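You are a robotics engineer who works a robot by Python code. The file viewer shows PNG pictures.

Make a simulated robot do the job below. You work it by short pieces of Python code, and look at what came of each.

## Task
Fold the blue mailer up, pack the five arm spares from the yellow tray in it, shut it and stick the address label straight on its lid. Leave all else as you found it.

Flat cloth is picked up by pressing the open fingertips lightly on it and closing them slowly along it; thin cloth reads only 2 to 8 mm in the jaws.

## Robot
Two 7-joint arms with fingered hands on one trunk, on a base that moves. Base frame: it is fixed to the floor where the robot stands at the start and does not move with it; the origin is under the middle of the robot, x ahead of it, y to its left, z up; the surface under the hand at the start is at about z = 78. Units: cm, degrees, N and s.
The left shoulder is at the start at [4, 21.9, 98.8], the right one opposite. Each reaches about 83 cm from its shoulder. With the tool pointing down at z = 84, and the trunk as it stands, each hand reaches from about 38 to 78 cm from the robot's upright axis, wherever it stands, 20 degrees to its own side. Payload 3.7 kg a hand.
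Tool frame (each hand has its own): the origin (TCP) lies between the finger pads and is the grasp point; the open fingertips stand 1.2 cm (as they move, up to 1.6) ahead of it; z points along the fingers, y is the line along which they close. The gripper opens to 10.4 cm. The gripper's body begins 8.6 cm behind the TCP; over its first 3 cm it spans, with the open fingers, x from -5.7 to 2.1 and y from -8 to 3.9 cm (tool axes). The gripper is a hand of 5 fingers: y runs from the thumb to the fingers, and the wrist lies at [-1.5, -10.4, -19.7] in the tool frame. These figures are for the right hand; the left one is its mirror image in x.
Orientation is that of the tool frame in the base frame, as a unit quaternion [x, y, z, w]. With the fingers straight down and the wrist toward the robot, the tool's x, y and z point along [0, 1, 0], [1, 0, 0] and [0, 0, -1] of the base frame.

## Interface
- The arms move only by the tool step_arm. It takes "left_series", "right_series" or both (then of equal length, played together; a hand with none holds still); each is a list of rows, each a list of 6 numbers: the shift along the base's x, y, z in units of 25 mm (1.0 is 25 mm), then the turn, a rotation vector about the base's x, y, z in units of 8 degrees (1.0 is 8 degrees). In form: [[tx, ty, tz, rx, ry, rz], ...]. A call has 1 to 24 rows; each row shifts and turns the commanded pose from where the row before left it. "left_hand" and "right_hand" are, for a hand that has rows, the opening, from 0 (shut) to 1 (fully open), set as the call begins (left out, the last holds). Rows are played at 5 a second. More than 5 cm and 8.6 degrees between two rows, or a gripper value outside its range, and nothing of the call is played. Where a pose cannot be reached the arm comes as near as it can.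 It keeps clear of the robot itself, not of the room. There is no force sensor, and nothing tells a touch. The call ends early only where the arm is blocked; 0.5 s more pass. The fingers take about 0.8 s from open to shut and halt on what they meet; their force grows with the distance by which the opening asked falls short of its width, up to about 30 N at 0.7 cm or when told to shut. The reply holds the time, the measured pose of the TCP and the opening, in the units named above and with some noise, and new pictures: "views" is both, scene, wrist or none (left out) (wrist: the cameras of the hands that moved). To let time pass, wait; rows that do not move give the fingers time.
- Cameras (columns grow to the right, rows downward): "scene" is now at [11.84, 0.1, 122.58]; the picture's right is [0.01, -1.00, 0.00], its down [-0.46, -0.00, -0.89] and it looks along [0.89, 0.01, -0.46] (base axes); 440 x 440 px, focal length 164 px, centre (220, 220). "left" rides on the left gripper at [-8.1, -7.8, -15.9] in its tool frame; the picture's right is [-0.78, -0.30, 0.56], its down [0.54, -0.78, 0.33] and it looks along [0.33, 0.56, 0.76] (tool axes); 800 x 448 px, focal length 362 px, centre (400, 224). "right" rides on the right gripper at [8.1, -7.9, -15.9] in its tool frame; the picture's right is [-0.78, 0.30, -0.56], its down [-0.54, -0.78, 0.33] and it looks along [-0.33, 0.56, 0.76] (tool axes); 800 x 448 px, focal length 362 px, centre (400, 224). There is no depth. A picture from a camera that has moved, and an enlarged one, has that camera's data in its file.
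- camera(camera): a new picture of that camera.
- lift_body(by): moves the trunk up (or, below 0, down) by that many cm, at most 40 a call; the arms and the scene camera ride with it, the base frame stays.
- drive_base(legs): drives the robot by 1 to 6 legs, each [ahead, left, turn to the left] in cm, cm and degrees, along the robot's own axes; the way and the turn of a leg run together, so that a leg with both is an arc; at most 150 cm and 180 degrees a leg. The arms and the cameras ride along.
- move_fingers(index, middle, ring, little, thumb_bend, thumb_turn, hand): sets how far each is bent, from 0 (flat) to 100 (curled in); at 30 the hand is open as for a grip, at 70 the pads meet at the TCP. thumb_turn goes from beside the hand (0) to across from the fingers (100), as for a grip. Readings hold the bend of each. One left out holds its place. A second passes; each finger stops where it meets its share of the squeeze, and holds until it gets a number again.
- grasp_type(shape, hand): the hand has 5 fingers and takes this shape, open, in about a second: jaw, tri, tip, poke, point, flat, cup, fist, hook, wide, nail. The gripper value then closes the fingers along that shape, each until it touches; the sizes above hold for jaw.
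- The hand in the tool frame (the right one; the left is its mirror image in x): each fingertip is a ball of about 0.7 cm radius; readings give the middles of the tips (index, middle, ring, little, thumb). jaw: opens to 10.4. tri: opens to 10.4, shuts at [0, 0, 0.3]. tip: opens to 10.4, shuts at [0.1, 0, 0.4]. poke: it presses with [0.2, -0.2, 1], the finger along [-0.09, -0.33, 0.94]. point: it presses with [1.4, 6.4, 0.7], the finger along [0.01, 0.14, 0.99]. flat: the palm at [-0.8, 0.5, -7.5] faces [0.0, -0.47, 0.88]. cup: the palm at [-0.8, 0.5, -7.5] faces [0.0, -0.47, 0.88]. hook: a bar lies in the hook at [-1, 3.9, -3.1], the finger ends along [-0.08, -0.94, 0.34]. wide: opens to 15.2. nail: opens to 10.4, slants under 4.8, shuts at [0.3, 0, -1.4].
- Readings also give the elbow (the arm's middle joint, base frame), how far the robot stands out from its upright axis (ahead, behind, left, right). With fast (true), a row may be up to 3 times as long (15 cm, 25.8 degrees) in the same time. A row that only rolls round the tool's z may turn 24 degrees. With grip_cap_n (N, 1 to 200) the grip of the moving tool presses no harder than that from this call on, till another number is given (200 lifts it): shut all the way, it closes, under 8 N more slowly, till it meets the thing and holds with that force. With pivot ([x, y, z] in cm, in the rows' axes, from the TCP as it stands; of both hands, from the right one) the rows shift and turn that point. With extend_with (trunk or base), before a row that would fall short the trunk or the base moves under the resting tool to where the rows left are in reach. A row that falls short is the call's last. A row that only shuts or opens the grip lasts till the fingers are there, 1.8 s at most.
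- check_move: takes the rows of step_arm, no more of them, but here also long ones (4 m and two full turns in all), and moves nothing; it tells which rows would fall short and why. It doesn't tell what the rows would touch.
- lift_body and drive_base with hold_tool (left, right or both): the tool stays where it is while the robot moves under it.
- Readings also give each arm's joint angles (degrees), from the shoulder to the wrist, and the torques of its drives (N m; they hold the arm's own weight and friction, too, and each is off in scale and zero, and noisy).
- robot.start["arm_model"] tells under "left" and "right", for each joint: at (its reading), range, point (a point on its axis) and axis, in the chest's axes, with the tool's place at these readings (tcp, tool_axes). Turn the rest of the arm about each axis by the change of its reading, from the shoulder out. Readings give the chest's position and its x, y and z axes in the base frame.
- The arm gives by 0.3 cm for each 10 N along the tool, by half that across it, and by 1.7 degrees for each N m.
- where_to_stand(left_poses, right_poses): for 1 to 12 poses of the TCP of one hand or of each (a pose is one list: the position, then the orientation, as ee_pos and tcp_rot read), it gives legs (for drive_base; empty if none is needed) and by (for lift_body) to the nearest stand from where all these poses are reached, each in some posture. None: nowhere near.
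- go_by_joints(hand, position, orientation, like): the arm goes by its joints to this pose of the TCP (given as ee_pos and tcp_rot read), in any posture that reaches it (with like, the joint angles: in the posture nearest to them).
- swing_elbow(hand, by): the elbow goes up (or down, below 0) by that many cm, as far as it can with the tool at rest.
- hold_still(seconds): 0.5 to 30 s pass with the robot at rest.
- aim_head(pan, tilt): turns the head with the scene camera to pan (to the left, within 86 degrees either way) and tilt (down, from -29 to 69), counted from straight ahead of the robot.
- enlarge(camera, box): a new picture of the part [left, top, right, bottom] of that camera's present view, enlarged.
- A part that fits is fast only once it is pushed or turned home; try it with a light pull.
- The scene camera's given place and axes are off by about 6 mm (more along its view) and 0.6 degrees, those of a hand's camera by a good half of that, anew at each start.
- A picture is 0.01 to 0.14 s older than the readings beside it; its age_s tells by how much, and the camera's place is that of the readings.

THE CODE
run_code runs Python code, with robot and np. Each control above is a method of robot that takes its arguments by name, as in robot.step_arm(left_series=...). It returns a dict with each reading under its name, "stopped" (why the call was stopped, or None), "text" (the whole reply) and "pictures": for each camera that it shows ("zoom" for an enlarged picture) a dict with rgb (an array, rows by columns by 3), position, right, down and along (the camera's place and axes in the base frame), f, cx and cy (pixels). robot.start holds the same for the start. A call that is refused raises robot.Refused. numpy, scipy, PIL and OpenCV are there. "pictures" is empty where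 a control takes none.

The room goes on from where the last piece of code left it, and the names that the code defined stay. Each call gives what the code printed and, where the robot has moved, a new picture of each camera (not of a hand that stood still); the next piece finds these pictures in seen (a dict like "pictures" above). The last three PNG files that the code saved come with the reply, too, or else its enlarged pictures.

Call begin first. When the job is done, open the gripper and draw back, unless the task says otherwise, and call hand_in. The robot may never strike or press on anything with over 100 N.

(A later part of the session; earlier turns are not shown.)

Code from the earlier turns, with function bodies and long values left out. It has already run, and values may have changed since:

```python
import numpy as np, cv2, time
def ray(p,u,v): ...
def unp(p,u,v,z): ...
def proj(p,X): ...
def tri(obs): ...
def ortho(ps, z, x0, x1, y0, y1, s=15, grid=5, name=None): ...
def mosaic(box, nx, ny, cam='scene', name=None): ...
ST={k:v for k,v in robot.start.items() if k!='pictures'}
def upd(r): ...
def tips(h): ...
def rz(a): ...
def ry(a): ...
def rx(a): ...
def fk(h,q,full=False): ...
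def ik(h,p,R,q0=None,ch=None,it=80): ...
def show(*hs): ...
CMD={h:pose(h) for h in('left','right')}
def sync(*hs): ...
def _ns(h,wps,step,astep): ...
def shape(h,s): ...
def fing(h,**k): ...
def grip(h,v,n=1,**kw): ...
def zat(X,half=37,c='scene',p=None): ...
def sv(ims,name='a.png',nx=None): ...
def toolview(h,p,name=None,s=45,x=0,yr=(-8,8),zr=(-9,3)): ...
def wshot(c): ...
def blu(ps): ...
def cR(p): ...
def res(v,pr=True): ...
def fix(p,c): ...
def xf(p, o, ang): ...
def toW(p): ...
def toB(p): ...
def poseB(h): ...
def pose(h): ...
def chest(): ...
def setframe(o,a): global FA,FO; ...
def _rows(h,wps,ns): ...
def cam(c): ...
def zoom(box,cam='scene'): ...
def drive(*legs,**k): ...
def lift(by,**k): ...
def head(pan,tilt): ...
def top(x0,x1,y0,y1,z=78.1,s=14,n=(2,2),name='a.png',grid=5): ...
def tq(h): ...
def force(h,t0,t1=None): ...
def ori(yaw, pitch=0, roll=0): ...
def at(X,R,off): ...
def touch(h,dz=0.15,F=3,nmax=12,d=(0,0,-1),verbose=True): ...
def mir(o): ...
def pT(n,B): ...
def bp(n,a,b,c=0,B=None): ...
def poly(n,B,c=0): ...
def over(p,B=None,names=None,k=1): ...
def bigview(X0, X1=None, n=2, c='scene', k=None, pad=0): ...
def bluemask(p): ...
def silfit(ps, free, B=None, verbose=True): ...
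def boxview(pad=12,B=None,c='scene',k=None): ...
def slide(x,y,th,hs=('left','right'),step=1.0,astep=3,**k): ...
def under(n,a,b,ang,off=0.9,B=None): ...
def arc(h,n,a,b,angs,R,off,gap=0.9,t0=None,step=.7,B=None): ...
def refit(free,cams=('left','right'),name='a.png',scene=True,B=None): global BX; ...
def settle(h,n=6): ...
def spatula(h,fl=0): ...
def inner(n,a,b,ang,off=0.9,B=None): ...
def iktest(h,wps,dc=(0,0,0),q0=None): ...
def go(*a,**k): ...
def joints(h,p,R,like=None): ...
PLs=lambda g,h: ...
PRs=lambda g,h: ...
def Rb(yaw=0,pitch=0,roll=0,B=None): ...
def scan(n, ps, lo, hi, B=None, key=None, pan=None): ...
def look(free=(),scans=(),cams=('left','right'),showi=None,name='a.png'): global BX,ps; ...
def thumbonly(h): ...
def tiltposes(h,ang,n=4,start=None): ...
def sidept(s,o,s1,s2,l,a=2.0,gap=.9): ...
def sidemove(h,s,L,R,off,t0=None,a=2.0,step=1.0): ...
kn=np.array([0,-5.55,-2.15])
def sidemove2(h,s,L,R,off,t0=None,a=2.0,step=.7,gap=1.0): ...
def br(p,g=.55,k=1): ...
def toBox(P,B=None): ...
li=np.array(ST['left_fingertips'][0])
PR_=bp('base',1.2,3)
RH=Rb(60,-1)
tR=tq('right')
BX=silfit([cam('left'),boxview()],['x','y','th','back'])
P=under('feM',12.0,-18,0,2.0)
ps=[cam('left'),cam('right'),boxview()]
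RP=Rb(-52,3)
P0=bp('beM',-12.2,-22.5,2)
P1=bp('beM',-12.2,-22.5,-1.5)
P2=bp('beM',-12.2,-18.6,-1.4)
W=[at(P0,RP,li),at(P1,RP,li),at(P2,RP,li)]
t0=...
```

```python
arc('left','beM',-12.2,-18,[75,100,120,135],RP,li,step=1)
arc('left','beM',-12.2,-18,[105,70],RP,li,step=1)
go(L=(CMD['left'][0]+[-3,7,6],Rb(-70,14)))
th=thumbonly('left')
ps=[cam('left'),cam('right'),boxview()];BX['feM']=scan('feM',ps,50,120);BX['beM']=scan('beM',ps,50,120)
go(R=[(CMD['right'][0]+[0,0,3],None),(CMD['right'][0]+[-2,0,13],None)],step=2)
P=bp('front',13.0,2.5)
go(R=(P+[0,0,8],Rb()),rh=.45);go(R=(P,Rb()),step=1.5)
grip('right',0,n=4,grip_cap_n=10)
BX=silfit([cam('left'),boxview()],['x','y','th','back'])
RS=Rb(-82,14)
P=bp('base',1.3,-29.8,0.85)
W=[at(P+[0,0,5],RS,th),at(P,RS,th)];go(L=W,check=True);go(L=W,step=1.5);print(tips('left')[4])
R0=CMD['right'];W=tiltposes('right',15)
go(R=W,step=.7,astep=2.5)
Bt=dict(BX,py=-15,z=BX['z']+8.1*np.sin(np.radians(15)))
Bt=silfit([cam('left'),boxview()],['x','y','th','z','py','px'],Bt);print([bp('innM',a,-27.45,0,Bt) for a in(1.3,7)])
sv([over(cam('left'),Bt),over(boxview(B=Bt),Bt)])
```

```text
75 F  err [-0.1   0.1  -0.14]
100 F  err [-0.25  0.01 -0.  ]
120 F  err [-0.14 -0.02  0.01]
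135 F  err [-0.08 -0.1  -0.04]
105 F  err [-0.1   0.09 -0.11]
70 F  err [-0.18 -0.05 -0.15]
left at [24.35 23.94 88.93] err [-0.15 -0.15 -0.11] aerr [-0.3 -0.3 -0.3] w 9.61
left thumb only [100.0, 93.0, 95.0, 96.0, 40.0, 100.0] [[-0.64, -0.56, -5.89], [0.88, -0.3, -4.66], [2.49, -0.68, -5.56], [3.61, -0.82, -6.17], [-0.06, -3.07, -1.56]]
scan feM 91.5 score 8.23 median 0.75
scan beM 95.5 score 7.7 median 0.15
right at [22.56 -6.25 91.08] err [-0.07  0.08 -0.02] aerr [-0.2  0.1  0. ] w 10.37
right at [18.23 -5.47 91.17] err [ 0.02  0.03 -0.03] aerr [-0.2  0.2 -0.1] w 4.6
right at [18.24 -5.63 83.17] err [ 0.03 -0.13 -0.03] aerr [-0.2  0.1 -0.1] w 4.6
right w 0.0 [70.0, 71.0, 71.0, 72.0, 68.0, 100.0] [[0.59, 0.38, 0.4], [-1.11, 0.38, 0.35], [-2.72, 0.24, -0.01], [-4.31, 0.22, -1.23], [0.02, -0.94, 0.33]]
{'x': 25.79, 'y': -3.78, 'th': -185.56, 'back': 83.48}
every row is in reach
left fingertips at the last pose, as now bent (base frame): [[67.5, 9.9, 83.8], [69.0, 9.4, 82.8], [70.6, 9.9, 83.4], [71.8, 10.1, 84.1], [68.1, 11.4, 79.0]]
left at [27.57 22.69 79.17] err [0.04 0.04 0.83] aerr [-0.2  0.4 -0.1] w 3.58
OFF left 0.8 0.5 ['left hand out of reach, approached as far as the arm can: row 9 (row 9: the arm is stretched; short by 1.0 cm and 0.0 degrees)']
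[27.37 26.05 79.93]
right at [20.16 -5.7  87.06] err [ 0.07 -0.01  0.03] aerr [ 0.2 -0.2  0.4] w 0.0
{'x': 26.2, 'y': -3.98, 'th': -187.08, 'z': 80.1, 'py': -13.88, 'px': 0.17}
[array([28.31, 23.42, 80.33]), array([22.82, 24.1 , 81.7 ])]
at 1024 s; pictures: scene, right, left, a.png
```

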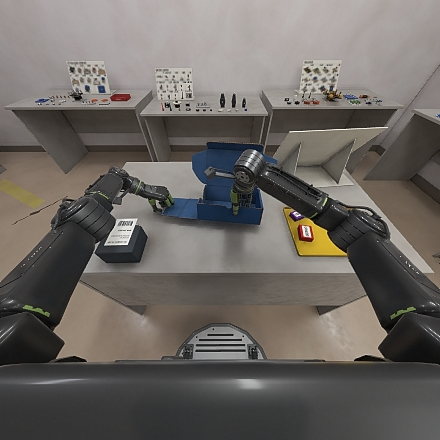

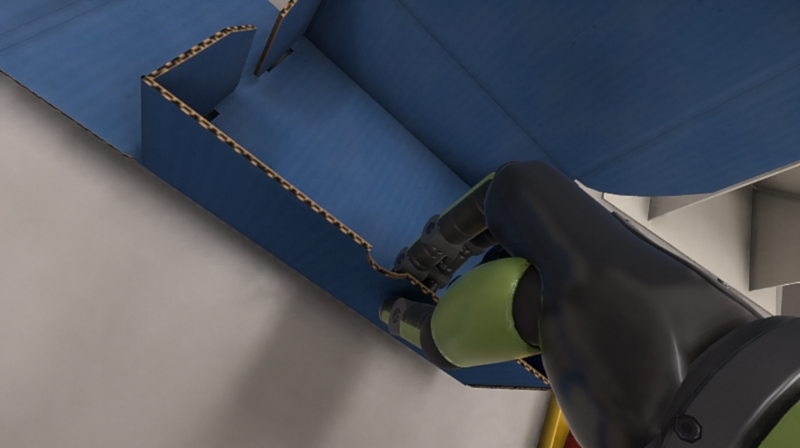

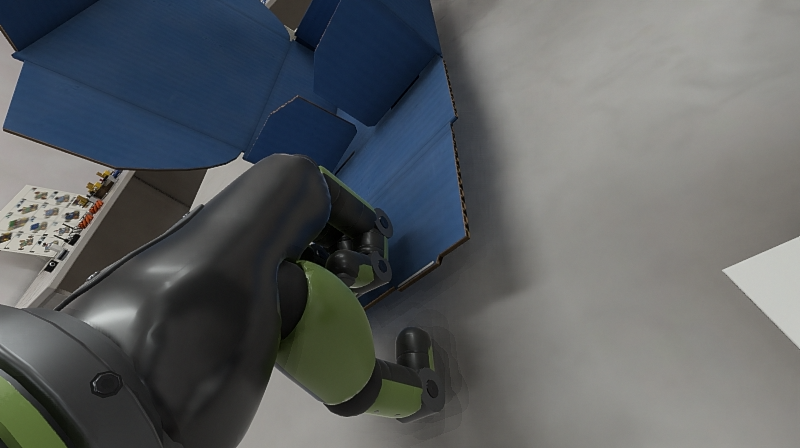

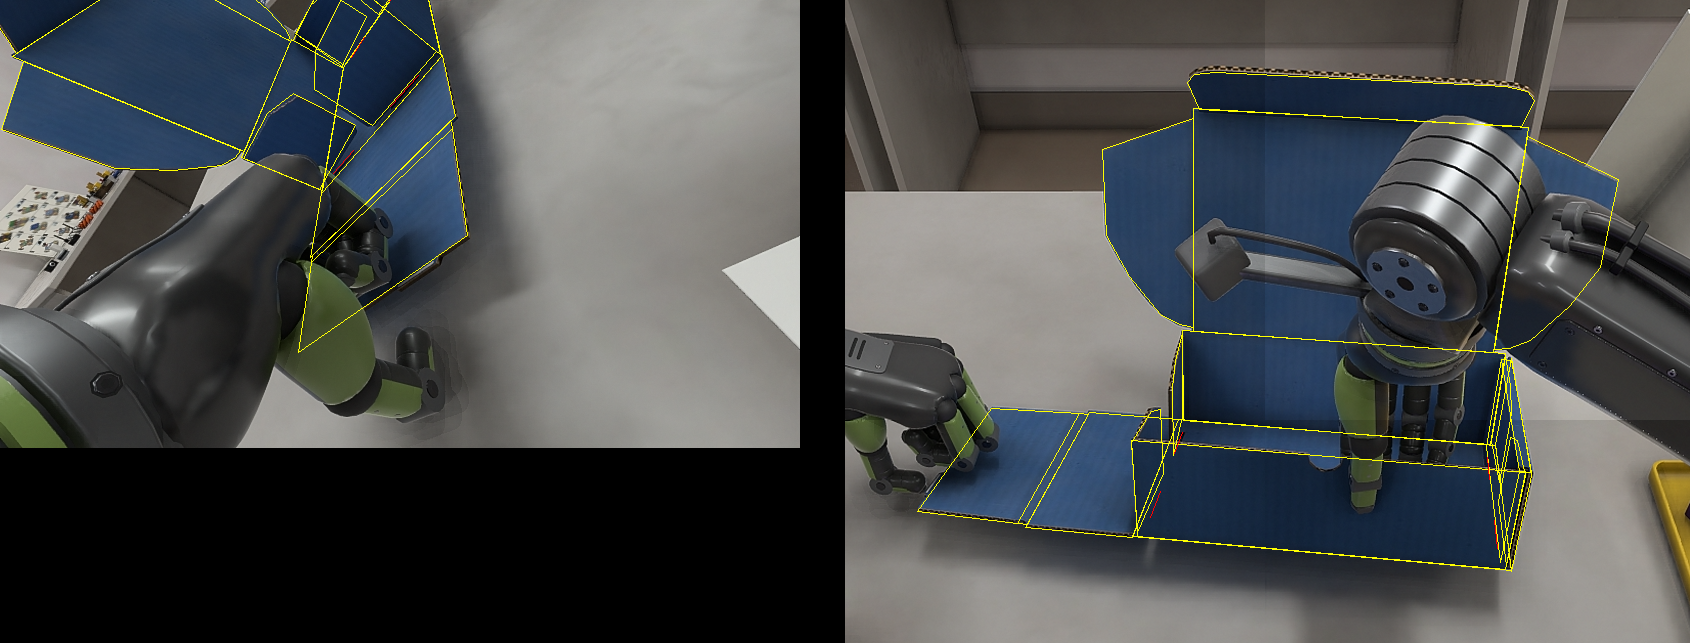

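```python
go(L=([24,30,82],ori(-78,14)))
c0_=np.array([Bt['x'],Bt['y'],0]);c1_=np.array([25.0,-3.8,0]);Q=rz(9)
mv=lambda pr:(c1_+Q@(pr[0]-c0_),Q@pr[1])
go(R=mv(CMD['right']),step=.7,astep=2);R0=mv(R0)
Bt=silfit([cam('left'),boxview()],['x','y','th','z','py','px'],dict(Bt,x=25,y=-3.8,th=Bt['th']+9));E=bp('innM',1.6,-27.45,0,Bt);print(E)
BX.update(x=Bt['x']-.3,y=Bt['y'],th=Bt['th'])
RS=Rb(-82,14)
W=[at([E[0],E[1]+2.3,78.9],RS,th)];go(L=W,check=True);go(L=W,step=1);print(tips('left')[4])
sv([over(cam('left'),Bt),over(boxview(B=Bt),Bt)])
```

```text
left at [23.88 29.94 82.04] err [-0.12 -0.06  0.04] aerr [-0.2 -0.4 -0.2] w 3.58
right at [19.19 -6.3  87.09] err [-0.04  0.14  0.06] aerr [-0.  -0.  -0.1] w 0.0
{'x': 25.65, 'y': -4.37, 'th': -181.0, 'z': 79.78, 'py': -13.52, 'px': -0.85}
[24.67 23.1  80.55]
every row is in reach
left fingertips at the last pose, as now bent (base frame): [[64.7, 9.5, 83.9], [66.2, 9.1, 82.9], [67.8, 9.7, 83.5], [68.9, 10.0, 84.2], [65.2, 11.0, 79.1]]
left at [24.93 22.   78.16] err [-0.15 -0.06 -0.08] aerr [ 0.  -0.3 -0.1] w 3.58
[24.46 25.33 78.93]
at 1030 s; pictures: scene, right, left, a.png
```

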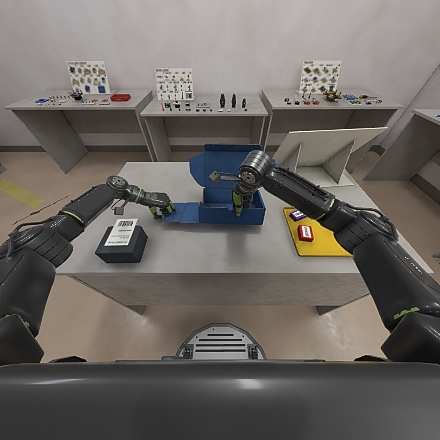

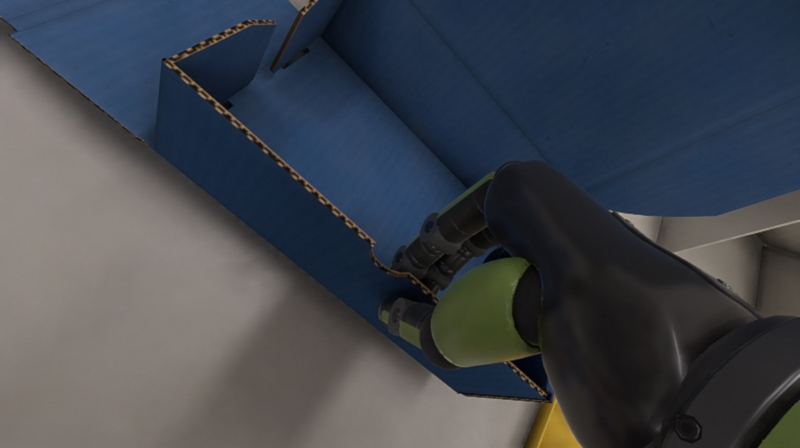

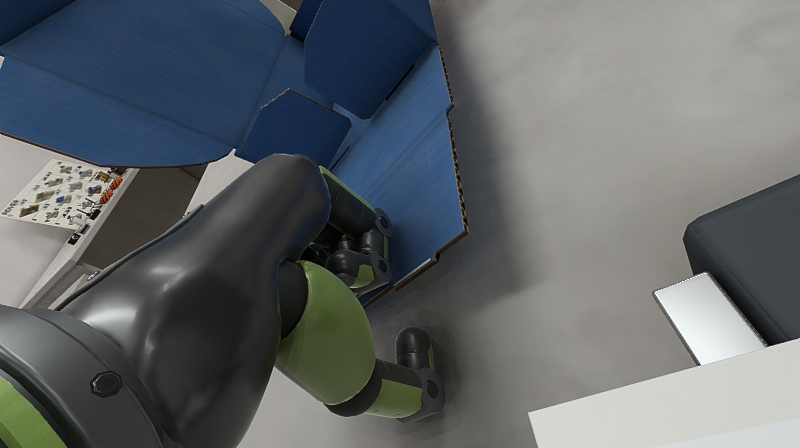

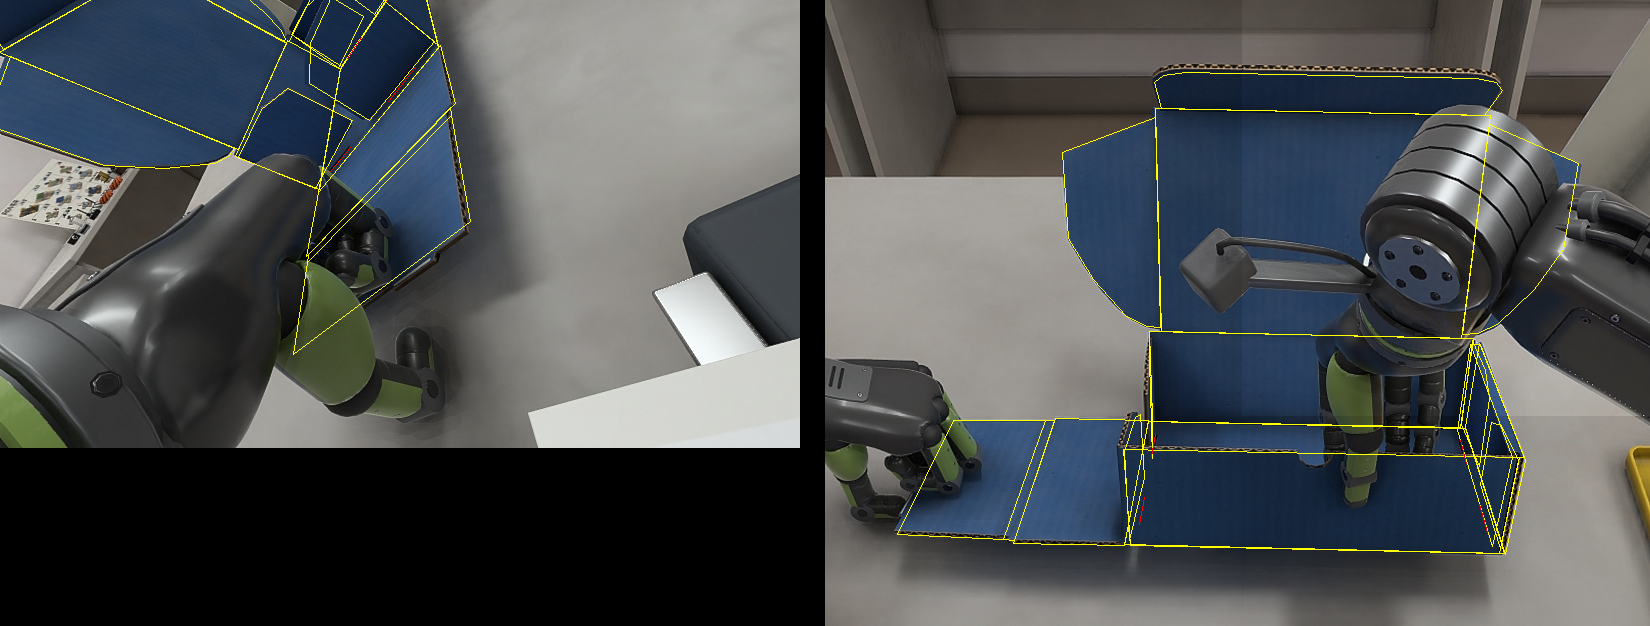

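```python
go(L=at([E[0]-.3,E[1]-1.0,78.9],RS,th),step=.6);print(tips('left')[4])
W=tiltposes('right',15,start=R0)[::-1][1:]+[(R0[0]+[0,0,.2],R0[1])]
go(R=W,step=.7,astep=2.5)
grip('right',.45,n=4,grip_cap_n=200)
go(R=(CMD['right'][0]+[0,0,9],None));grip('right',1,n=3)
BX.update(outM=5,strM=2,innM=2)
BX=silfit([cam('left'),boxview()],['x','y','th','back'])
PR_=bp('base',1.5,11.2);RH=Rb(86,-2)
go(R=[([PR_[0]-3,PR_[1],91],RH),([PR_[0],PR_[1],89],RH),([PR_[0],PR_[1],81],RH)],step=2);tR=tq('right')
go(R=([PR_[0],PR_[1],78.3],None),step=.5);print('FR',force('right',tR),[toBox(t) for t in tips('right')[[0,2,4]]])
look(['x','y','th','back','outM'],[('front',75,105),('feM',70,120),('beM',70,120)],showi=[0,2]);print(toBox(tips('left')[4]))
```

```text
left at [24.46 18.8  78.35] err [-0.32  0.03  0.11] aerr [ 0.  -0.3 -0.1] w 3.58
[23.99 22.12 79.12]
right at [17.23 -6.55 83.49] err [-0.11  0.01  0.09] aerr [0.1 0.1 0. ] w 0.08
right w 4.57 [52.0, 52.0, 52.0, 52.0, 52.0, 100.0] [[0.58, 2.96, 0.41], [-1.03, 3.0, 0.37], [-2.81, 3.05, -0.02], [-4.35, 3.3, -1.27], [-0.04, -3.04, 0.22]]
right at [17.36 -6.66 92.43] err [ 0.02 -0.1   0.03] aerr [-0.1  0.2  0.1] w 4.57
right w 10.28 [31.0, 30.0, 30.0, 30.0, 30.0, 97.0] [[0.59, 5.72, 0.27], [-1.03, 5.94, 0.31], [-2.9, 5.9, -0.02], [-4.37, 5.7, -1.94], [0.04, -5.97, 0.2]]
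{'x': 24.47, 'y': -4.36, 'th': -182.82, 'back': 82.56}
right at [ 22.34 -15.49  80.99] err [-0.08 -0.01 -0.01] aerr [-0.1  0.   0.3] w 10.28
right at [ 22.39 -15.34  79.35] err [-0.03  0.13  1.05] aerr [ 2.1 -0.9  0.1] w 10.13
FR [-1.5  -2.46 22.11] [array([1.73, 5.32, 0.94]), array([-1.77,  5.38,  1.27]), array([ 1.98, 17.02,  0.98])]
{'x': 24.74, 'y': -4.41, 'th': -182.18, 'back': 83.53, 'outM': 3.66}
scan front 91.5 score 31.46 median 0.05
scan feM 90.5 score 7.11 median 0.85
scan beM 95.0 score 6.54 median 0.18
[  1.68 -26.37   0.85]
at 1044 s; pictures: scene, right, left, a.png
```

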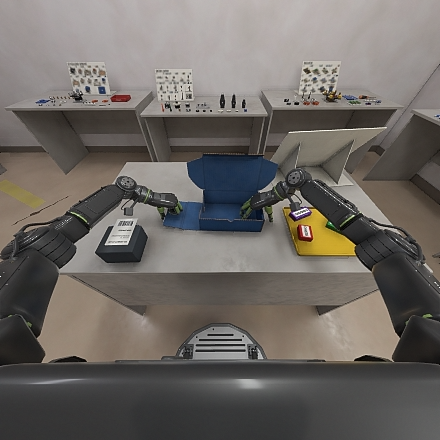

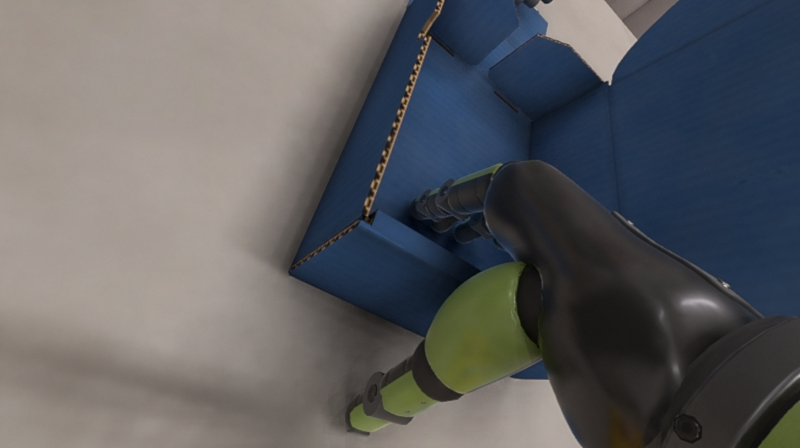

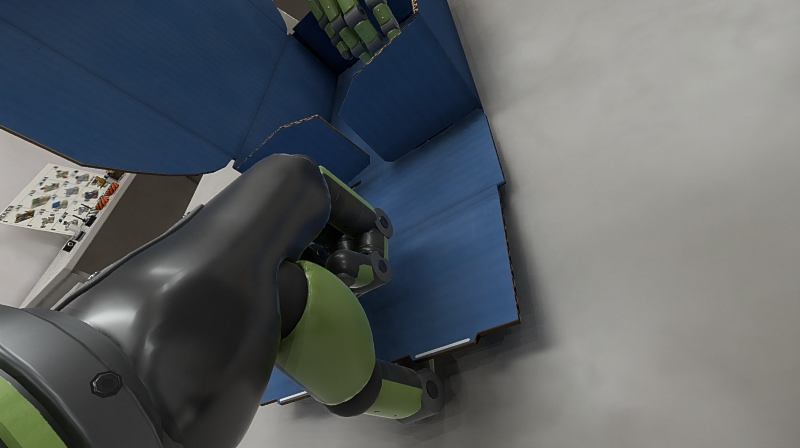

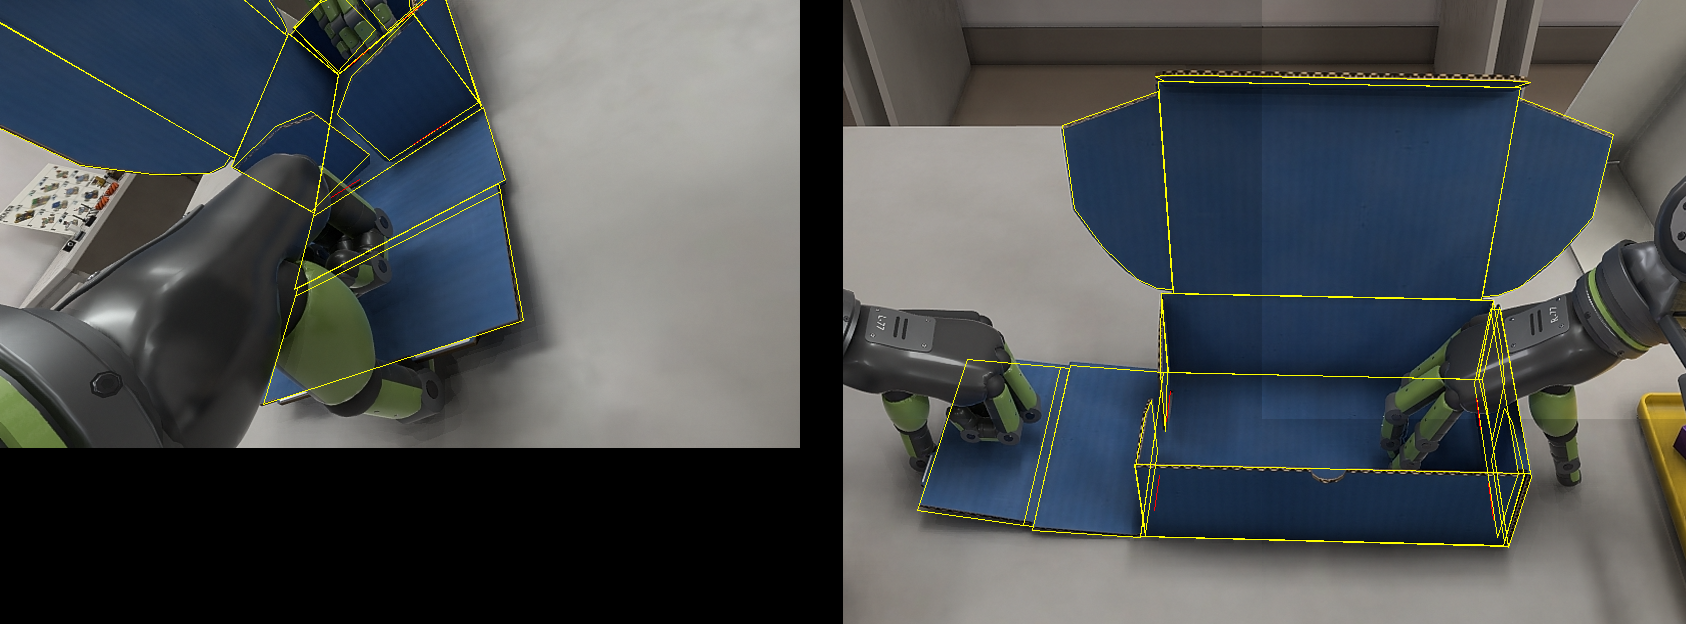

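```python
RS=Rb(-82,14);t0=tq('left')
ok=sidemove('left','M',[(8,3,3,6.0),(18,5,4,5.8),(30,7,5,5.4),(43,9,7,5.2),(57,11,9,5.0)],RS,th,t0)
RS=Rb(-84,14,10)
ok=ok and sidemove('left','M',[(72,11,11,5.0),(82,13,13,5.0),(90,16,16,5.0),(90,24,24,5.0)],RS,th,t0,a=2.3)
look(['x','y','th','outM'],showi=[0,2])
```

```text
(8, 3, 3, 6.0) F [-0.08 -0.43  0.21] err [-0.34 -0.11  0.16]
(18, 5, 4, 5.8) F [-0.99  0.13 -0.43] err [-0.14  0.21  0.06]
(30, 7, 5, 5.4) F [-0.4   0.52 -0.2 ] err [-0.25  0.04  0.02]
(43, 9, 7, 5.2) F [-2.05  1.79 -0.5 ] err [-0.15  0.09  0.15]
(57, 11, 9, 5.0) F [-2.4   1.88  0.39] err [-0.08 -0.04  0.15]
(72, 11, 11, 5.0) F [-3.14  2.63  1.62] err [-0.18  0.07  0.28]
(82, 13, 13, 5.0) F [-3.29  3.19  1.13] err [-0.07 -0.07  0.09]
(90, 16, 16, 5.0) F [-5.05  6.75  2.5 ] err [-0.3   0.08  0.09]
(90, 24, 24, 5.0) F [-5.15  6.72  3.78] err [-0.15  0.08  0.2 ]
{'x': 24.83, 'y': -4.23, 'th': -181.79, 'outM': 89.79}
at 1055 s; pictures: scene, left, a.png
```

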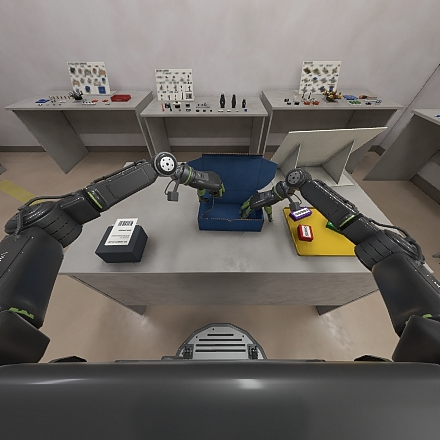

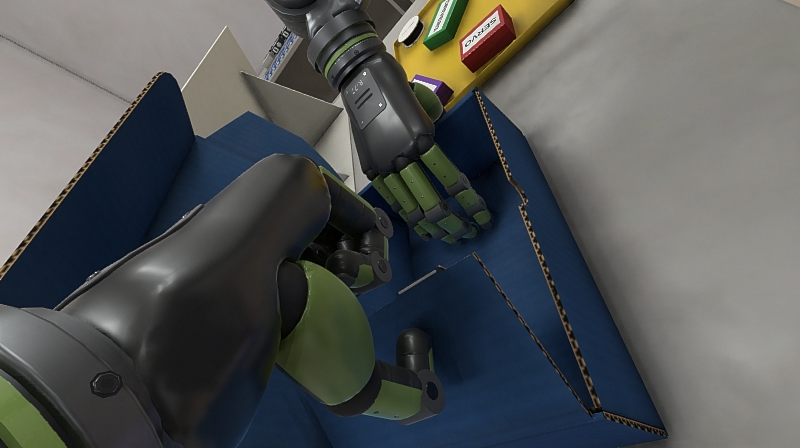

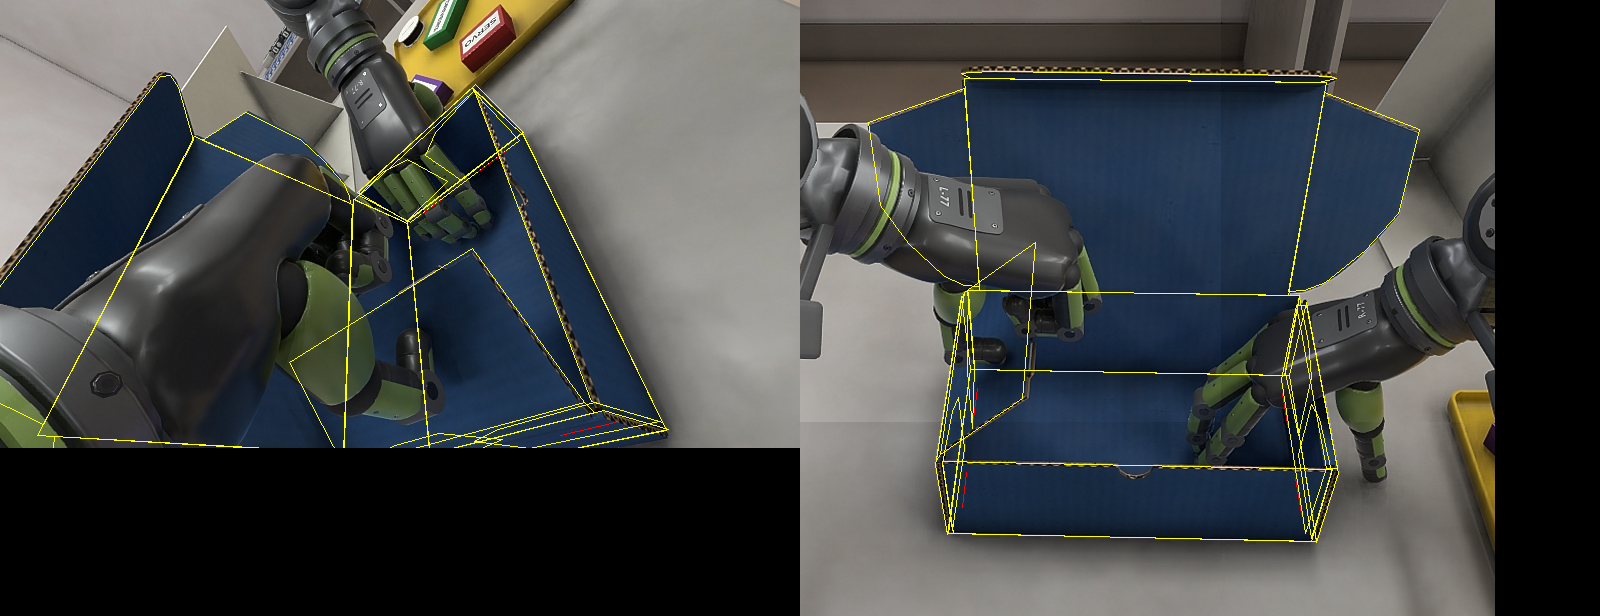

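```python
ok=sidemove('left','M',[(90,33,30,5.0),(90,42,38,5.0),(90,52,46,5.0)],lambda t:Rb(-86,14-(t-138)*14/50,10),th,t0,a=2.3)
RS=Rb(-88,0,7);t0=tq('left')
for tot,l in((105,3.6),(118,4.5),(132,5),(145,5),(153,5),(160,5),(165,5)):
    ok=ok and sidemove2('left','M',[(90,tot/2+2,tot/2-2,l)],RS,kn,t0,a=1.8)
    if np.linalg.norm(force('left',t0))>9:ok=False
print(ok)
if ok:
    upd(robot.hold_still(seconds=2))
    sidemove2('left','M',[(90,78,73,5.0),(90,70,66,5.0),(90,62,58,5.0),(90,52,48,5.0)],RS,kn,t0,a=1.8)
    go(L=[(CMD['left'][0]+[-2,0,4],None),([18,14,94],Rb(-80,0))],step=1.5)
    shape('left','jaw');grip('left',.62,n=4);settle('left')
    BX.update(strM=66,innM=60)
look(['x','y','th','back','outM'],[('front',75,105),('innM',35,90)],showi=[1,2])
```

```text
(90, 33, 30, 5.0) F [-4.34  4.62  2.41] err [-0.06  0.13  0.22]
(90, 42, 38, 5.0) F [-4.96  4.73  3.42] err [-0.16  0.08  0.31]
(90, 52, 46, 5.0) F [-3.85  4.56  2.87] err [-0.09 -0.06  0.33]
(90, 54.5, 50.5, 3.6) F [-1.1   0.38  0.88] err [-0.13 -0.04  0.06] [-0.11, -3.05, -1.55]
(90, 61.0, 57.0, 4.5) F [-1.02  0.39  1.23] err [-0.06  0.05  0.16] [-0.11, -3.05, -1.55]
(90, 68.0, 64.0, 5) F [-0.06 -1.33  1.39] err [-0.19 -0.12  0.18] [0.0, -3.13, -1.65]
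(90, 74.5, 70.5, 5) F [-0.31 -2.    1.03] err [-0.18 -0.15  0.11] [0.0, -3.13, -1.65]
(90, 78.5, 74.5, 5) F [ 0.21 -2.65 -0.2 ] err [-0.15  0.01  0.18] [-0.08, -3.05, -1.48]
(90, 82.0, 78.0, 5) F [ 0.57 -2.42  0.86] err [-0.26 -0.13  0.07] [-0.02, -2.98, -1.48]
(90, 84.5, 80.5, 5) F [-0.09 -1.8   0.  ] err [-0.1  -0.    0.24] [-0.08, -3.02, -1.47]
True
(90, 78, 73, 5.0) F [ 0.74 -1.13 -0.78] err [-0.17  0.04  0.11] [-0.08, -3.02, -1.47]
(90, 70, 66, 5.0) F [ 0.66 -0.58 -1.49] err [-0.08 -0.01  0.05] [-0.08, -3.02, -1.47]
(90, 62, 58, 5.0) F [ 0.65 -0.51 -1.51] err [-0.23  0.27 -0.1 ] [-0.13, -3.09, -1.49]
(90, 52, 48, 5.0) F [ 0.34 -0.7  -1.3 ] err [-0.17  0.13  0.02] [-0.13, -3.09, -1.49]
left at [17.84 14.07 94.16] err [-0.16  0.07  0.16] aerr [ 0.  -0.3 -0.4] w 3.54
left jaw [33.0, 34.0, 37.0, 40.0, 36.0, 99.0] [[-0.57, 5.52, 0.36], [1.08, 5.23, 0.4], [2.8, 4.97, 0.21], [4.42, 4.82, -1.43], [0.0, -5.72, 0.17]]
left w 6.25 [46.0, 45.0, 45.0, 47.0, 47.0, 99.0] [[-0.59, 3.9, 0.47], [1.11, 3.99, 0.37], [2.7, 3.94, 0.0], [4.16, 3.82, -1.07], [0.01, -3.94, 0.25]]
{'x': 24.82, 'y': -4.27, 'th': -181.99, 'back': 84.81, 'outM': 66.29}
scan front 91.5 score 31.26 median 0.1
scan innM 50.5 score 13.67 median 0.77
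at 1076 s; pictures: scene, left, a.png
```

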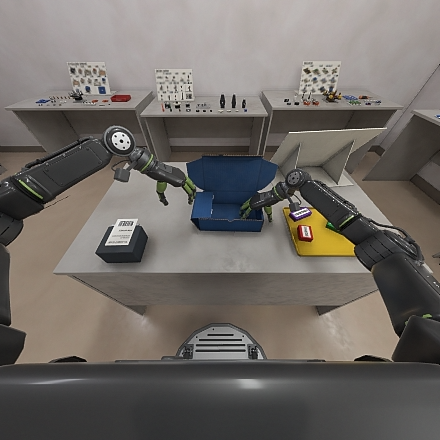

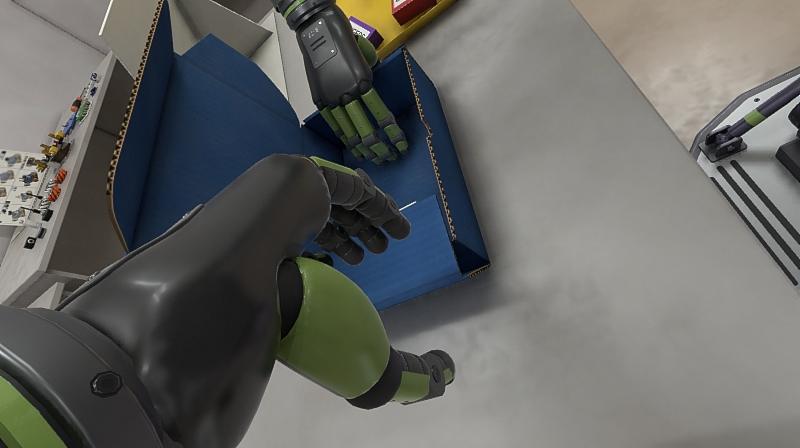

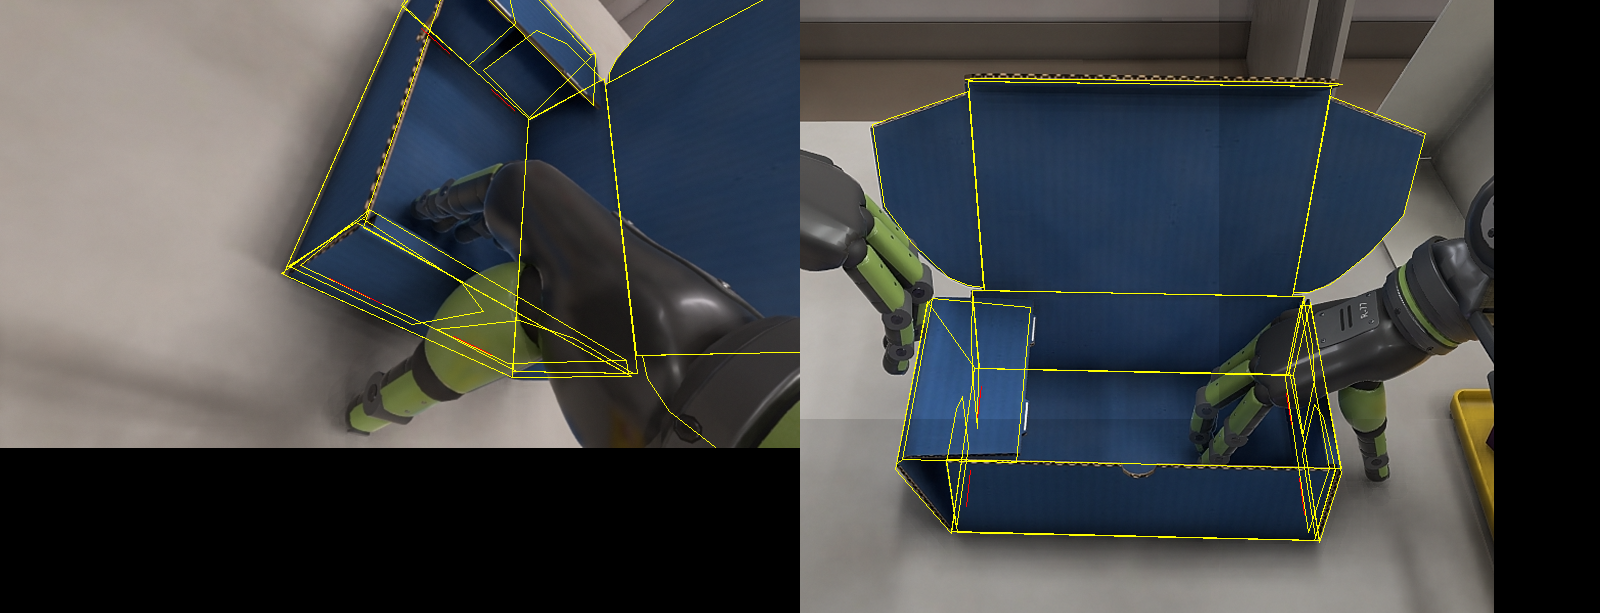

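```python
print(scan('feM',ps,70,120),scan('beM',ps,70,120))
tb=np.array([0,-3.94,.25]);fo=np.array([0,3.95,.42])
RJ=Rb(-90,17)
W=[at(bp('base',1.5,-17.2,13),RJ,tb),at(bp('base',1.5,-17.2,6.0),RJ,tb)];go(L=W,check=True);go(L=W,step=1.5)
t0=tq('left')
for b in(-16,-15,-14.2,-13.6):
    go(L=at(bp('base',1.5,b,6.0),RJ,tb),step=.6,quiet=True);print(b,force('left',t0))
RJ=Rb(-90,0)
go(L=at(bp('base',1.5,-13.6,6.1),RJ,tb),step=.6,astep=3);print(toBox(tips('left')[1]),force('left',t0))
BX.update(outM=90,strM=64,innM=56)
look(['x','y','th','outM'],[('innM',30,90)],showi=[1,2])
```

```text
scan feM 119.5 score 0.32 median 0.12
scan beM 118.5 score 0.24 median 0.09
119.5 118.5
every row is in reach
left fingertips at the last pose, as now bent (base frame): [[61.9, -8.6, 86.5], [63.5, -9.0, 86.5], [65.1, -9.1, 86.9], [66.7, -8.8, 87.9], [63.5, -1.2, 84.3]]
left at [23.66  9.31 85.7 ] err [-0.13  0.03  0.16] aerr [ 0.1 -0.2 -0.2] w 6.25
-16 [ 0.22 -0.23 -0.36]
-15 [-0.05  0.77  0.8 ]
-14.2 [ 0.08  1.31 -0.64]
-13.6 [ 0.24  0.53 -0.26]
left at [23.46  5.5  84.72] err [-0.2   0.07  0.22] aerr [ 0.  -0.2 -0.3] w 5.65
[ 0.66 -6.02  6.23] [-0.65  1.02 -0.74]
{'x': 24.87, 'y': -4.21, 'th': -181.95, 'outM': 89.87}
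scan innM 57.5 score 3.84 median 0.96
at 1084 s; pictures: scene, left, a.png
```

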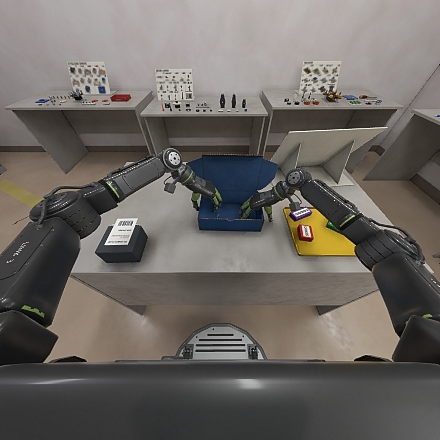

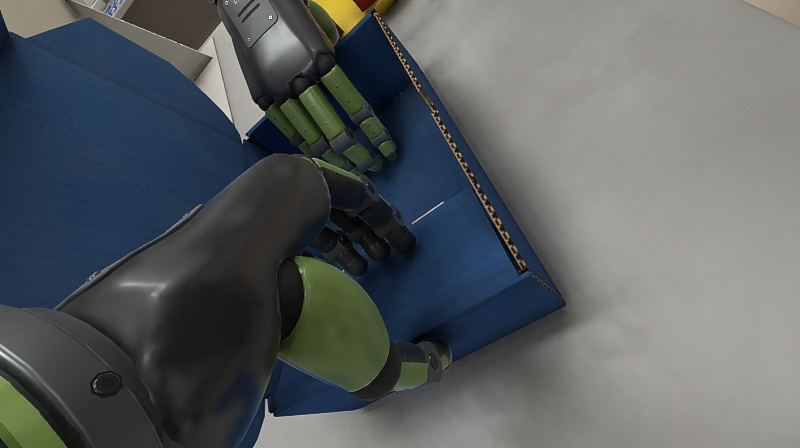

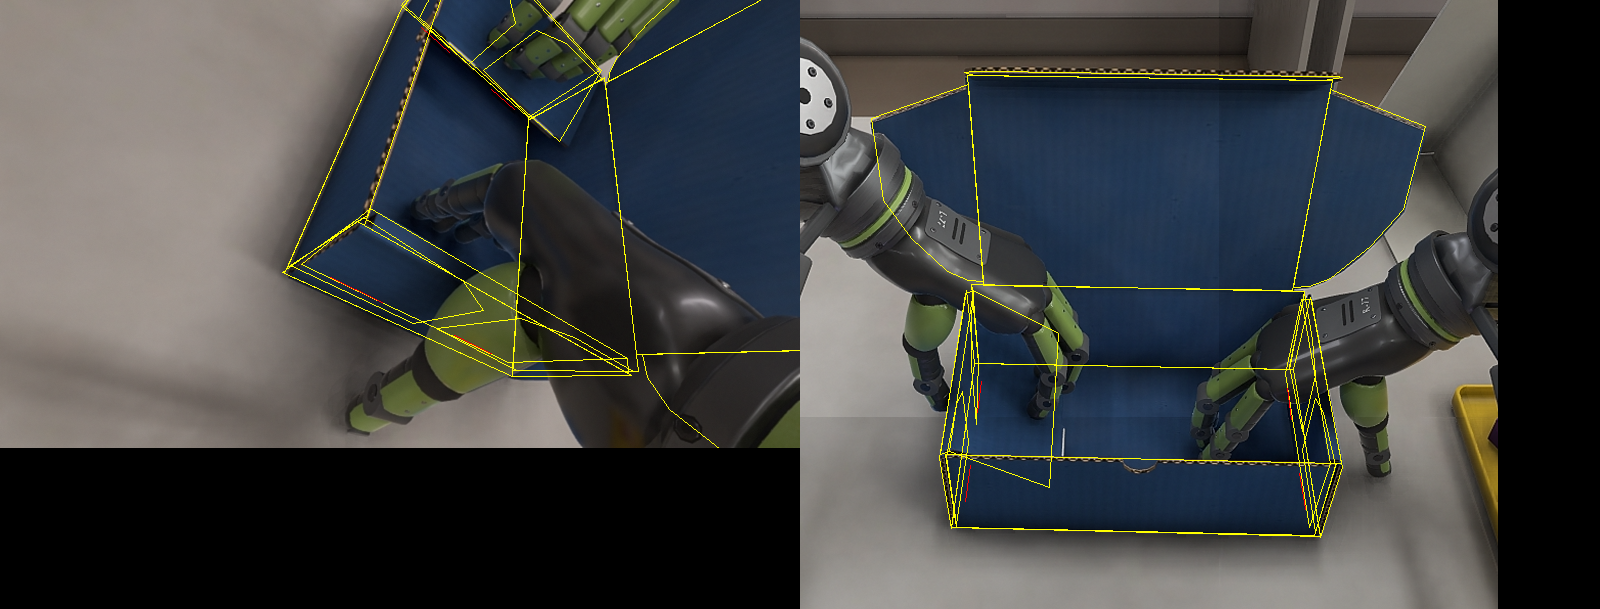

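```python
import inspect
show()
print(BX)
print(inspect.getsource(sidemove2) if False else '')
boxview()
```

```text
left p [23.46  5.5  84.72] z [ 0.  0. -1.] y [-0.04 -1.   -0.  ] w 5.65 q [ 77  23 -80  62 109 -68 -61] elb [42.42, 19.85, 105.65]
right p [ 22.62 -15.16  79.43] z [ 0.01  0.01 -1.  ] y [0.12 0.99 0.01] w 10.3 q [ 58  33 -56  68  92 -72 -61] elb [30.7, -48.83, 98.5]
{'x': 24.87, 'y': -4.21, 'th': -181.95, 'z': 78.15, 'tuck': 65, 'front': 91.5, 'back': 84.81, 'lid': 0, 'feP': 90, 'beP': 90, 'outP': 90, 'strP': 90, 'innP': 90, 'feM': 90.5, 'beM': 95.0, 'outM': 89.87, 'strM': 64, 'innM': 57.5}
at 1084 s; pictures: 1310_zoom.png, 1311_zoom.png, 1312_zoom.png
```

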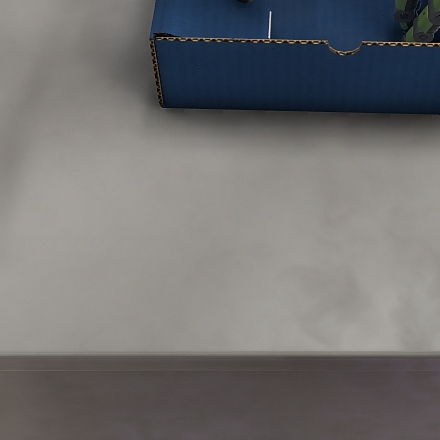

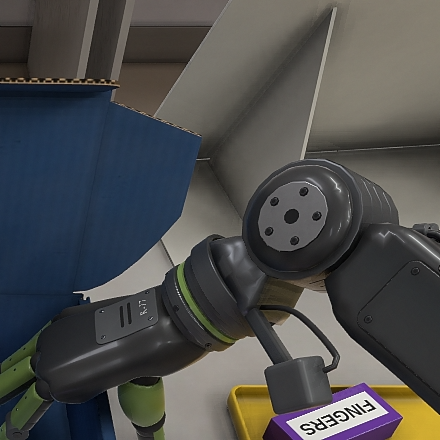

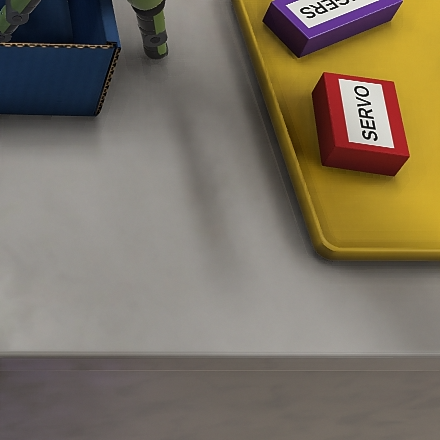

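```python
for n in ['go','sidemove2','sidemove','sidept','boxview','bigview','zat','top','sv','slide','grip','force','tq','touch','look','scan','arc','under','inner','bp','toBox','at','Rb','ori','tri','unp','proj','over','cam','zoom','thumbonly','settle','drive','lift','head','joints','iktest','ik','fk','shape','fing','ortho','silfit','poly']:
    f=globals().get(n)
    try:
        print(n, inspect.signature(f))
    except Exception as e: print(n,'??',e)
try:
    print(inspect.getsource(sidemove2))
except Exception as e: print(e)
print(t0)
im=boxview(); print(type(im))
sv([im],'v.png',1) if im is not None else None
```

```text
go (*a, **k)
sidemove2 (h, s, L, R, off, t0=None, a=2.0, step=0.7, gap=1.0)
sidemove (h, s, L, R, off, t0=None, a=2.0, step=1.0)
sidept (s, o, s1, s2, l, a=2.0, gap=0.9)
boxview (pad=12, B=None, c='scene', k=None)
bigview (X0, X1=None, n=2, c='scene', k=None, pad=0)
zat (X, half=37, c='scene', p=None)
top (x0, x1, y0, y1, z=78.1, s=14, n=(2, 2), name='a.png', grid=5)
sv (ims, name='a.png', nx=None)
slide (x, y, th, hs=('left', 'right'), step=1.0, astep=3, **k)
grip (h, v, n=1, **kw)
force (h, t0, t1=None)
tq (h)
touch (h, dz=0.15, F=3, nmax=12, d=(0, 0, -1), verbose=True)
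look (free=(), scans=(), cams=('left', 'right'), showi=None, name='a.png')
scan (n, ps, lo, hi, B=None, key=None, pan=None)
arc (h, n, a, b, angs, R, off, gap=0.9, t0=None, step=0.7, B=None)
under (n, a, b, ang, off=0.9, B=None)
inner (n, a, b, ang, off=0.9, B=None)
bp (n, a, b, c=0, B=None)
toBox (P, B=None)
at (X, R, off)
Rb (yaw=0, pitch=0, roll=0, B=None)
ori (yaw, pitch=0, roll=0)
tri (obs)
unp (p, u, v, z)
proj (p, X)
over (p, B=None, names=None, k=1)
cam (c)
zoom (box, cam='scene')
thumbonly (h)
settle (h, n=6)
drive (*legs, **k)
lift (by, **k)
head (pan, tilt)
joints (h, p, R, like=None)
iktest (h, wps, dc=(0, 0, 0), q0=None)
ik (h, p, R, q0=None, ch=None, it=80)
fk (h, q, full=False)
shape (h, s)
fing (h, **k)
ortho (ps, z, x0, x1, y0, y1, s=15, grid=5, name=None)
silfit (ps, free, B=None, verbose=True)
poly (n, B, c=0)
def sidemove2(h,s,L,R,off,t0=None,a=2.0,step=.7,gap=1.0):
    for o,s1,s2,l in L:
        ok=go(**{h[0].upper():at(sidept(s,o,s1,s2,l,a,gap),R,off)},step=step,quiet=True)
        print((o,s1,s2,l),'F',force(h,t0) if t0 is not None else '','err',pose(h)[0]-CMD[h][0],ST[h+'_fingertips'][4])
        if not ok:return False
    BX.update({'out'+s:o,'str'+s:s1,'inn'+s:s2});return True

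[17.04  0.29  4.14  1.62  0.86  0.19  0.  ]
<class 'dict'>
at 1084 s; pictures: v.png
```

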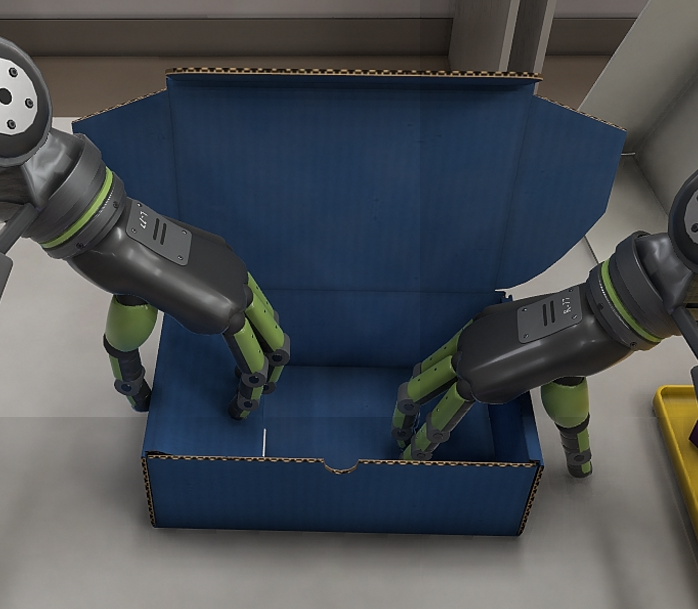

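```python
t0=tq('left')
sidemove2('left','M',[(90,66,60,5.3),(90,72,68,5.6),(90,77,72,5.9),(90,80,76,6.1),(90,83,79,6.2)],RJ,fo,t0,a=1.5,gap=.95)
print([toBox(x) for x in tips('left')])
sv([boxview(),br(cam('right'))],'v.png',2)
```

```text
(90, 66, 60, 5.3) F [-0.03 -0.69  1.  ] err [-0.06  0.01  0.32] [-0.02, -3.99, 0.32]
(90, 72, 68, 5.6) F [-0.63 -0.51  1.6 ] err [-0.24 -0.05  0.2 ] [-0.02, -3.99, 0.32]
(90, 77, 72, 5.9) F [-0.61 -0.73  2.47] err [-0.11 -0.03 -0.02] [-0.02, -3.99, 0.32]
(90, 80, 76, 6.1) F [-0.32 -1.44  2.03] err [-0.04 -0.09  0.15] [-0.02, -3.99, 0.32]
(90, 83, 79, 6.2) F [ 0.02 -2.12  2.21] err [-0.04  0.01  0.12] [-0.02, -3.99, 0.32]
[array([ 2.21, -9.01,  1.88]), array([ 0.47, -8.88,  1.92]), array([-1.09, -8.8 ,  2.22]), array([-2.64, -8.58,  3.56]), array([  1.53, -16.83,   1.94])]
at 1089 s; pictures: scene, left, v.png
```

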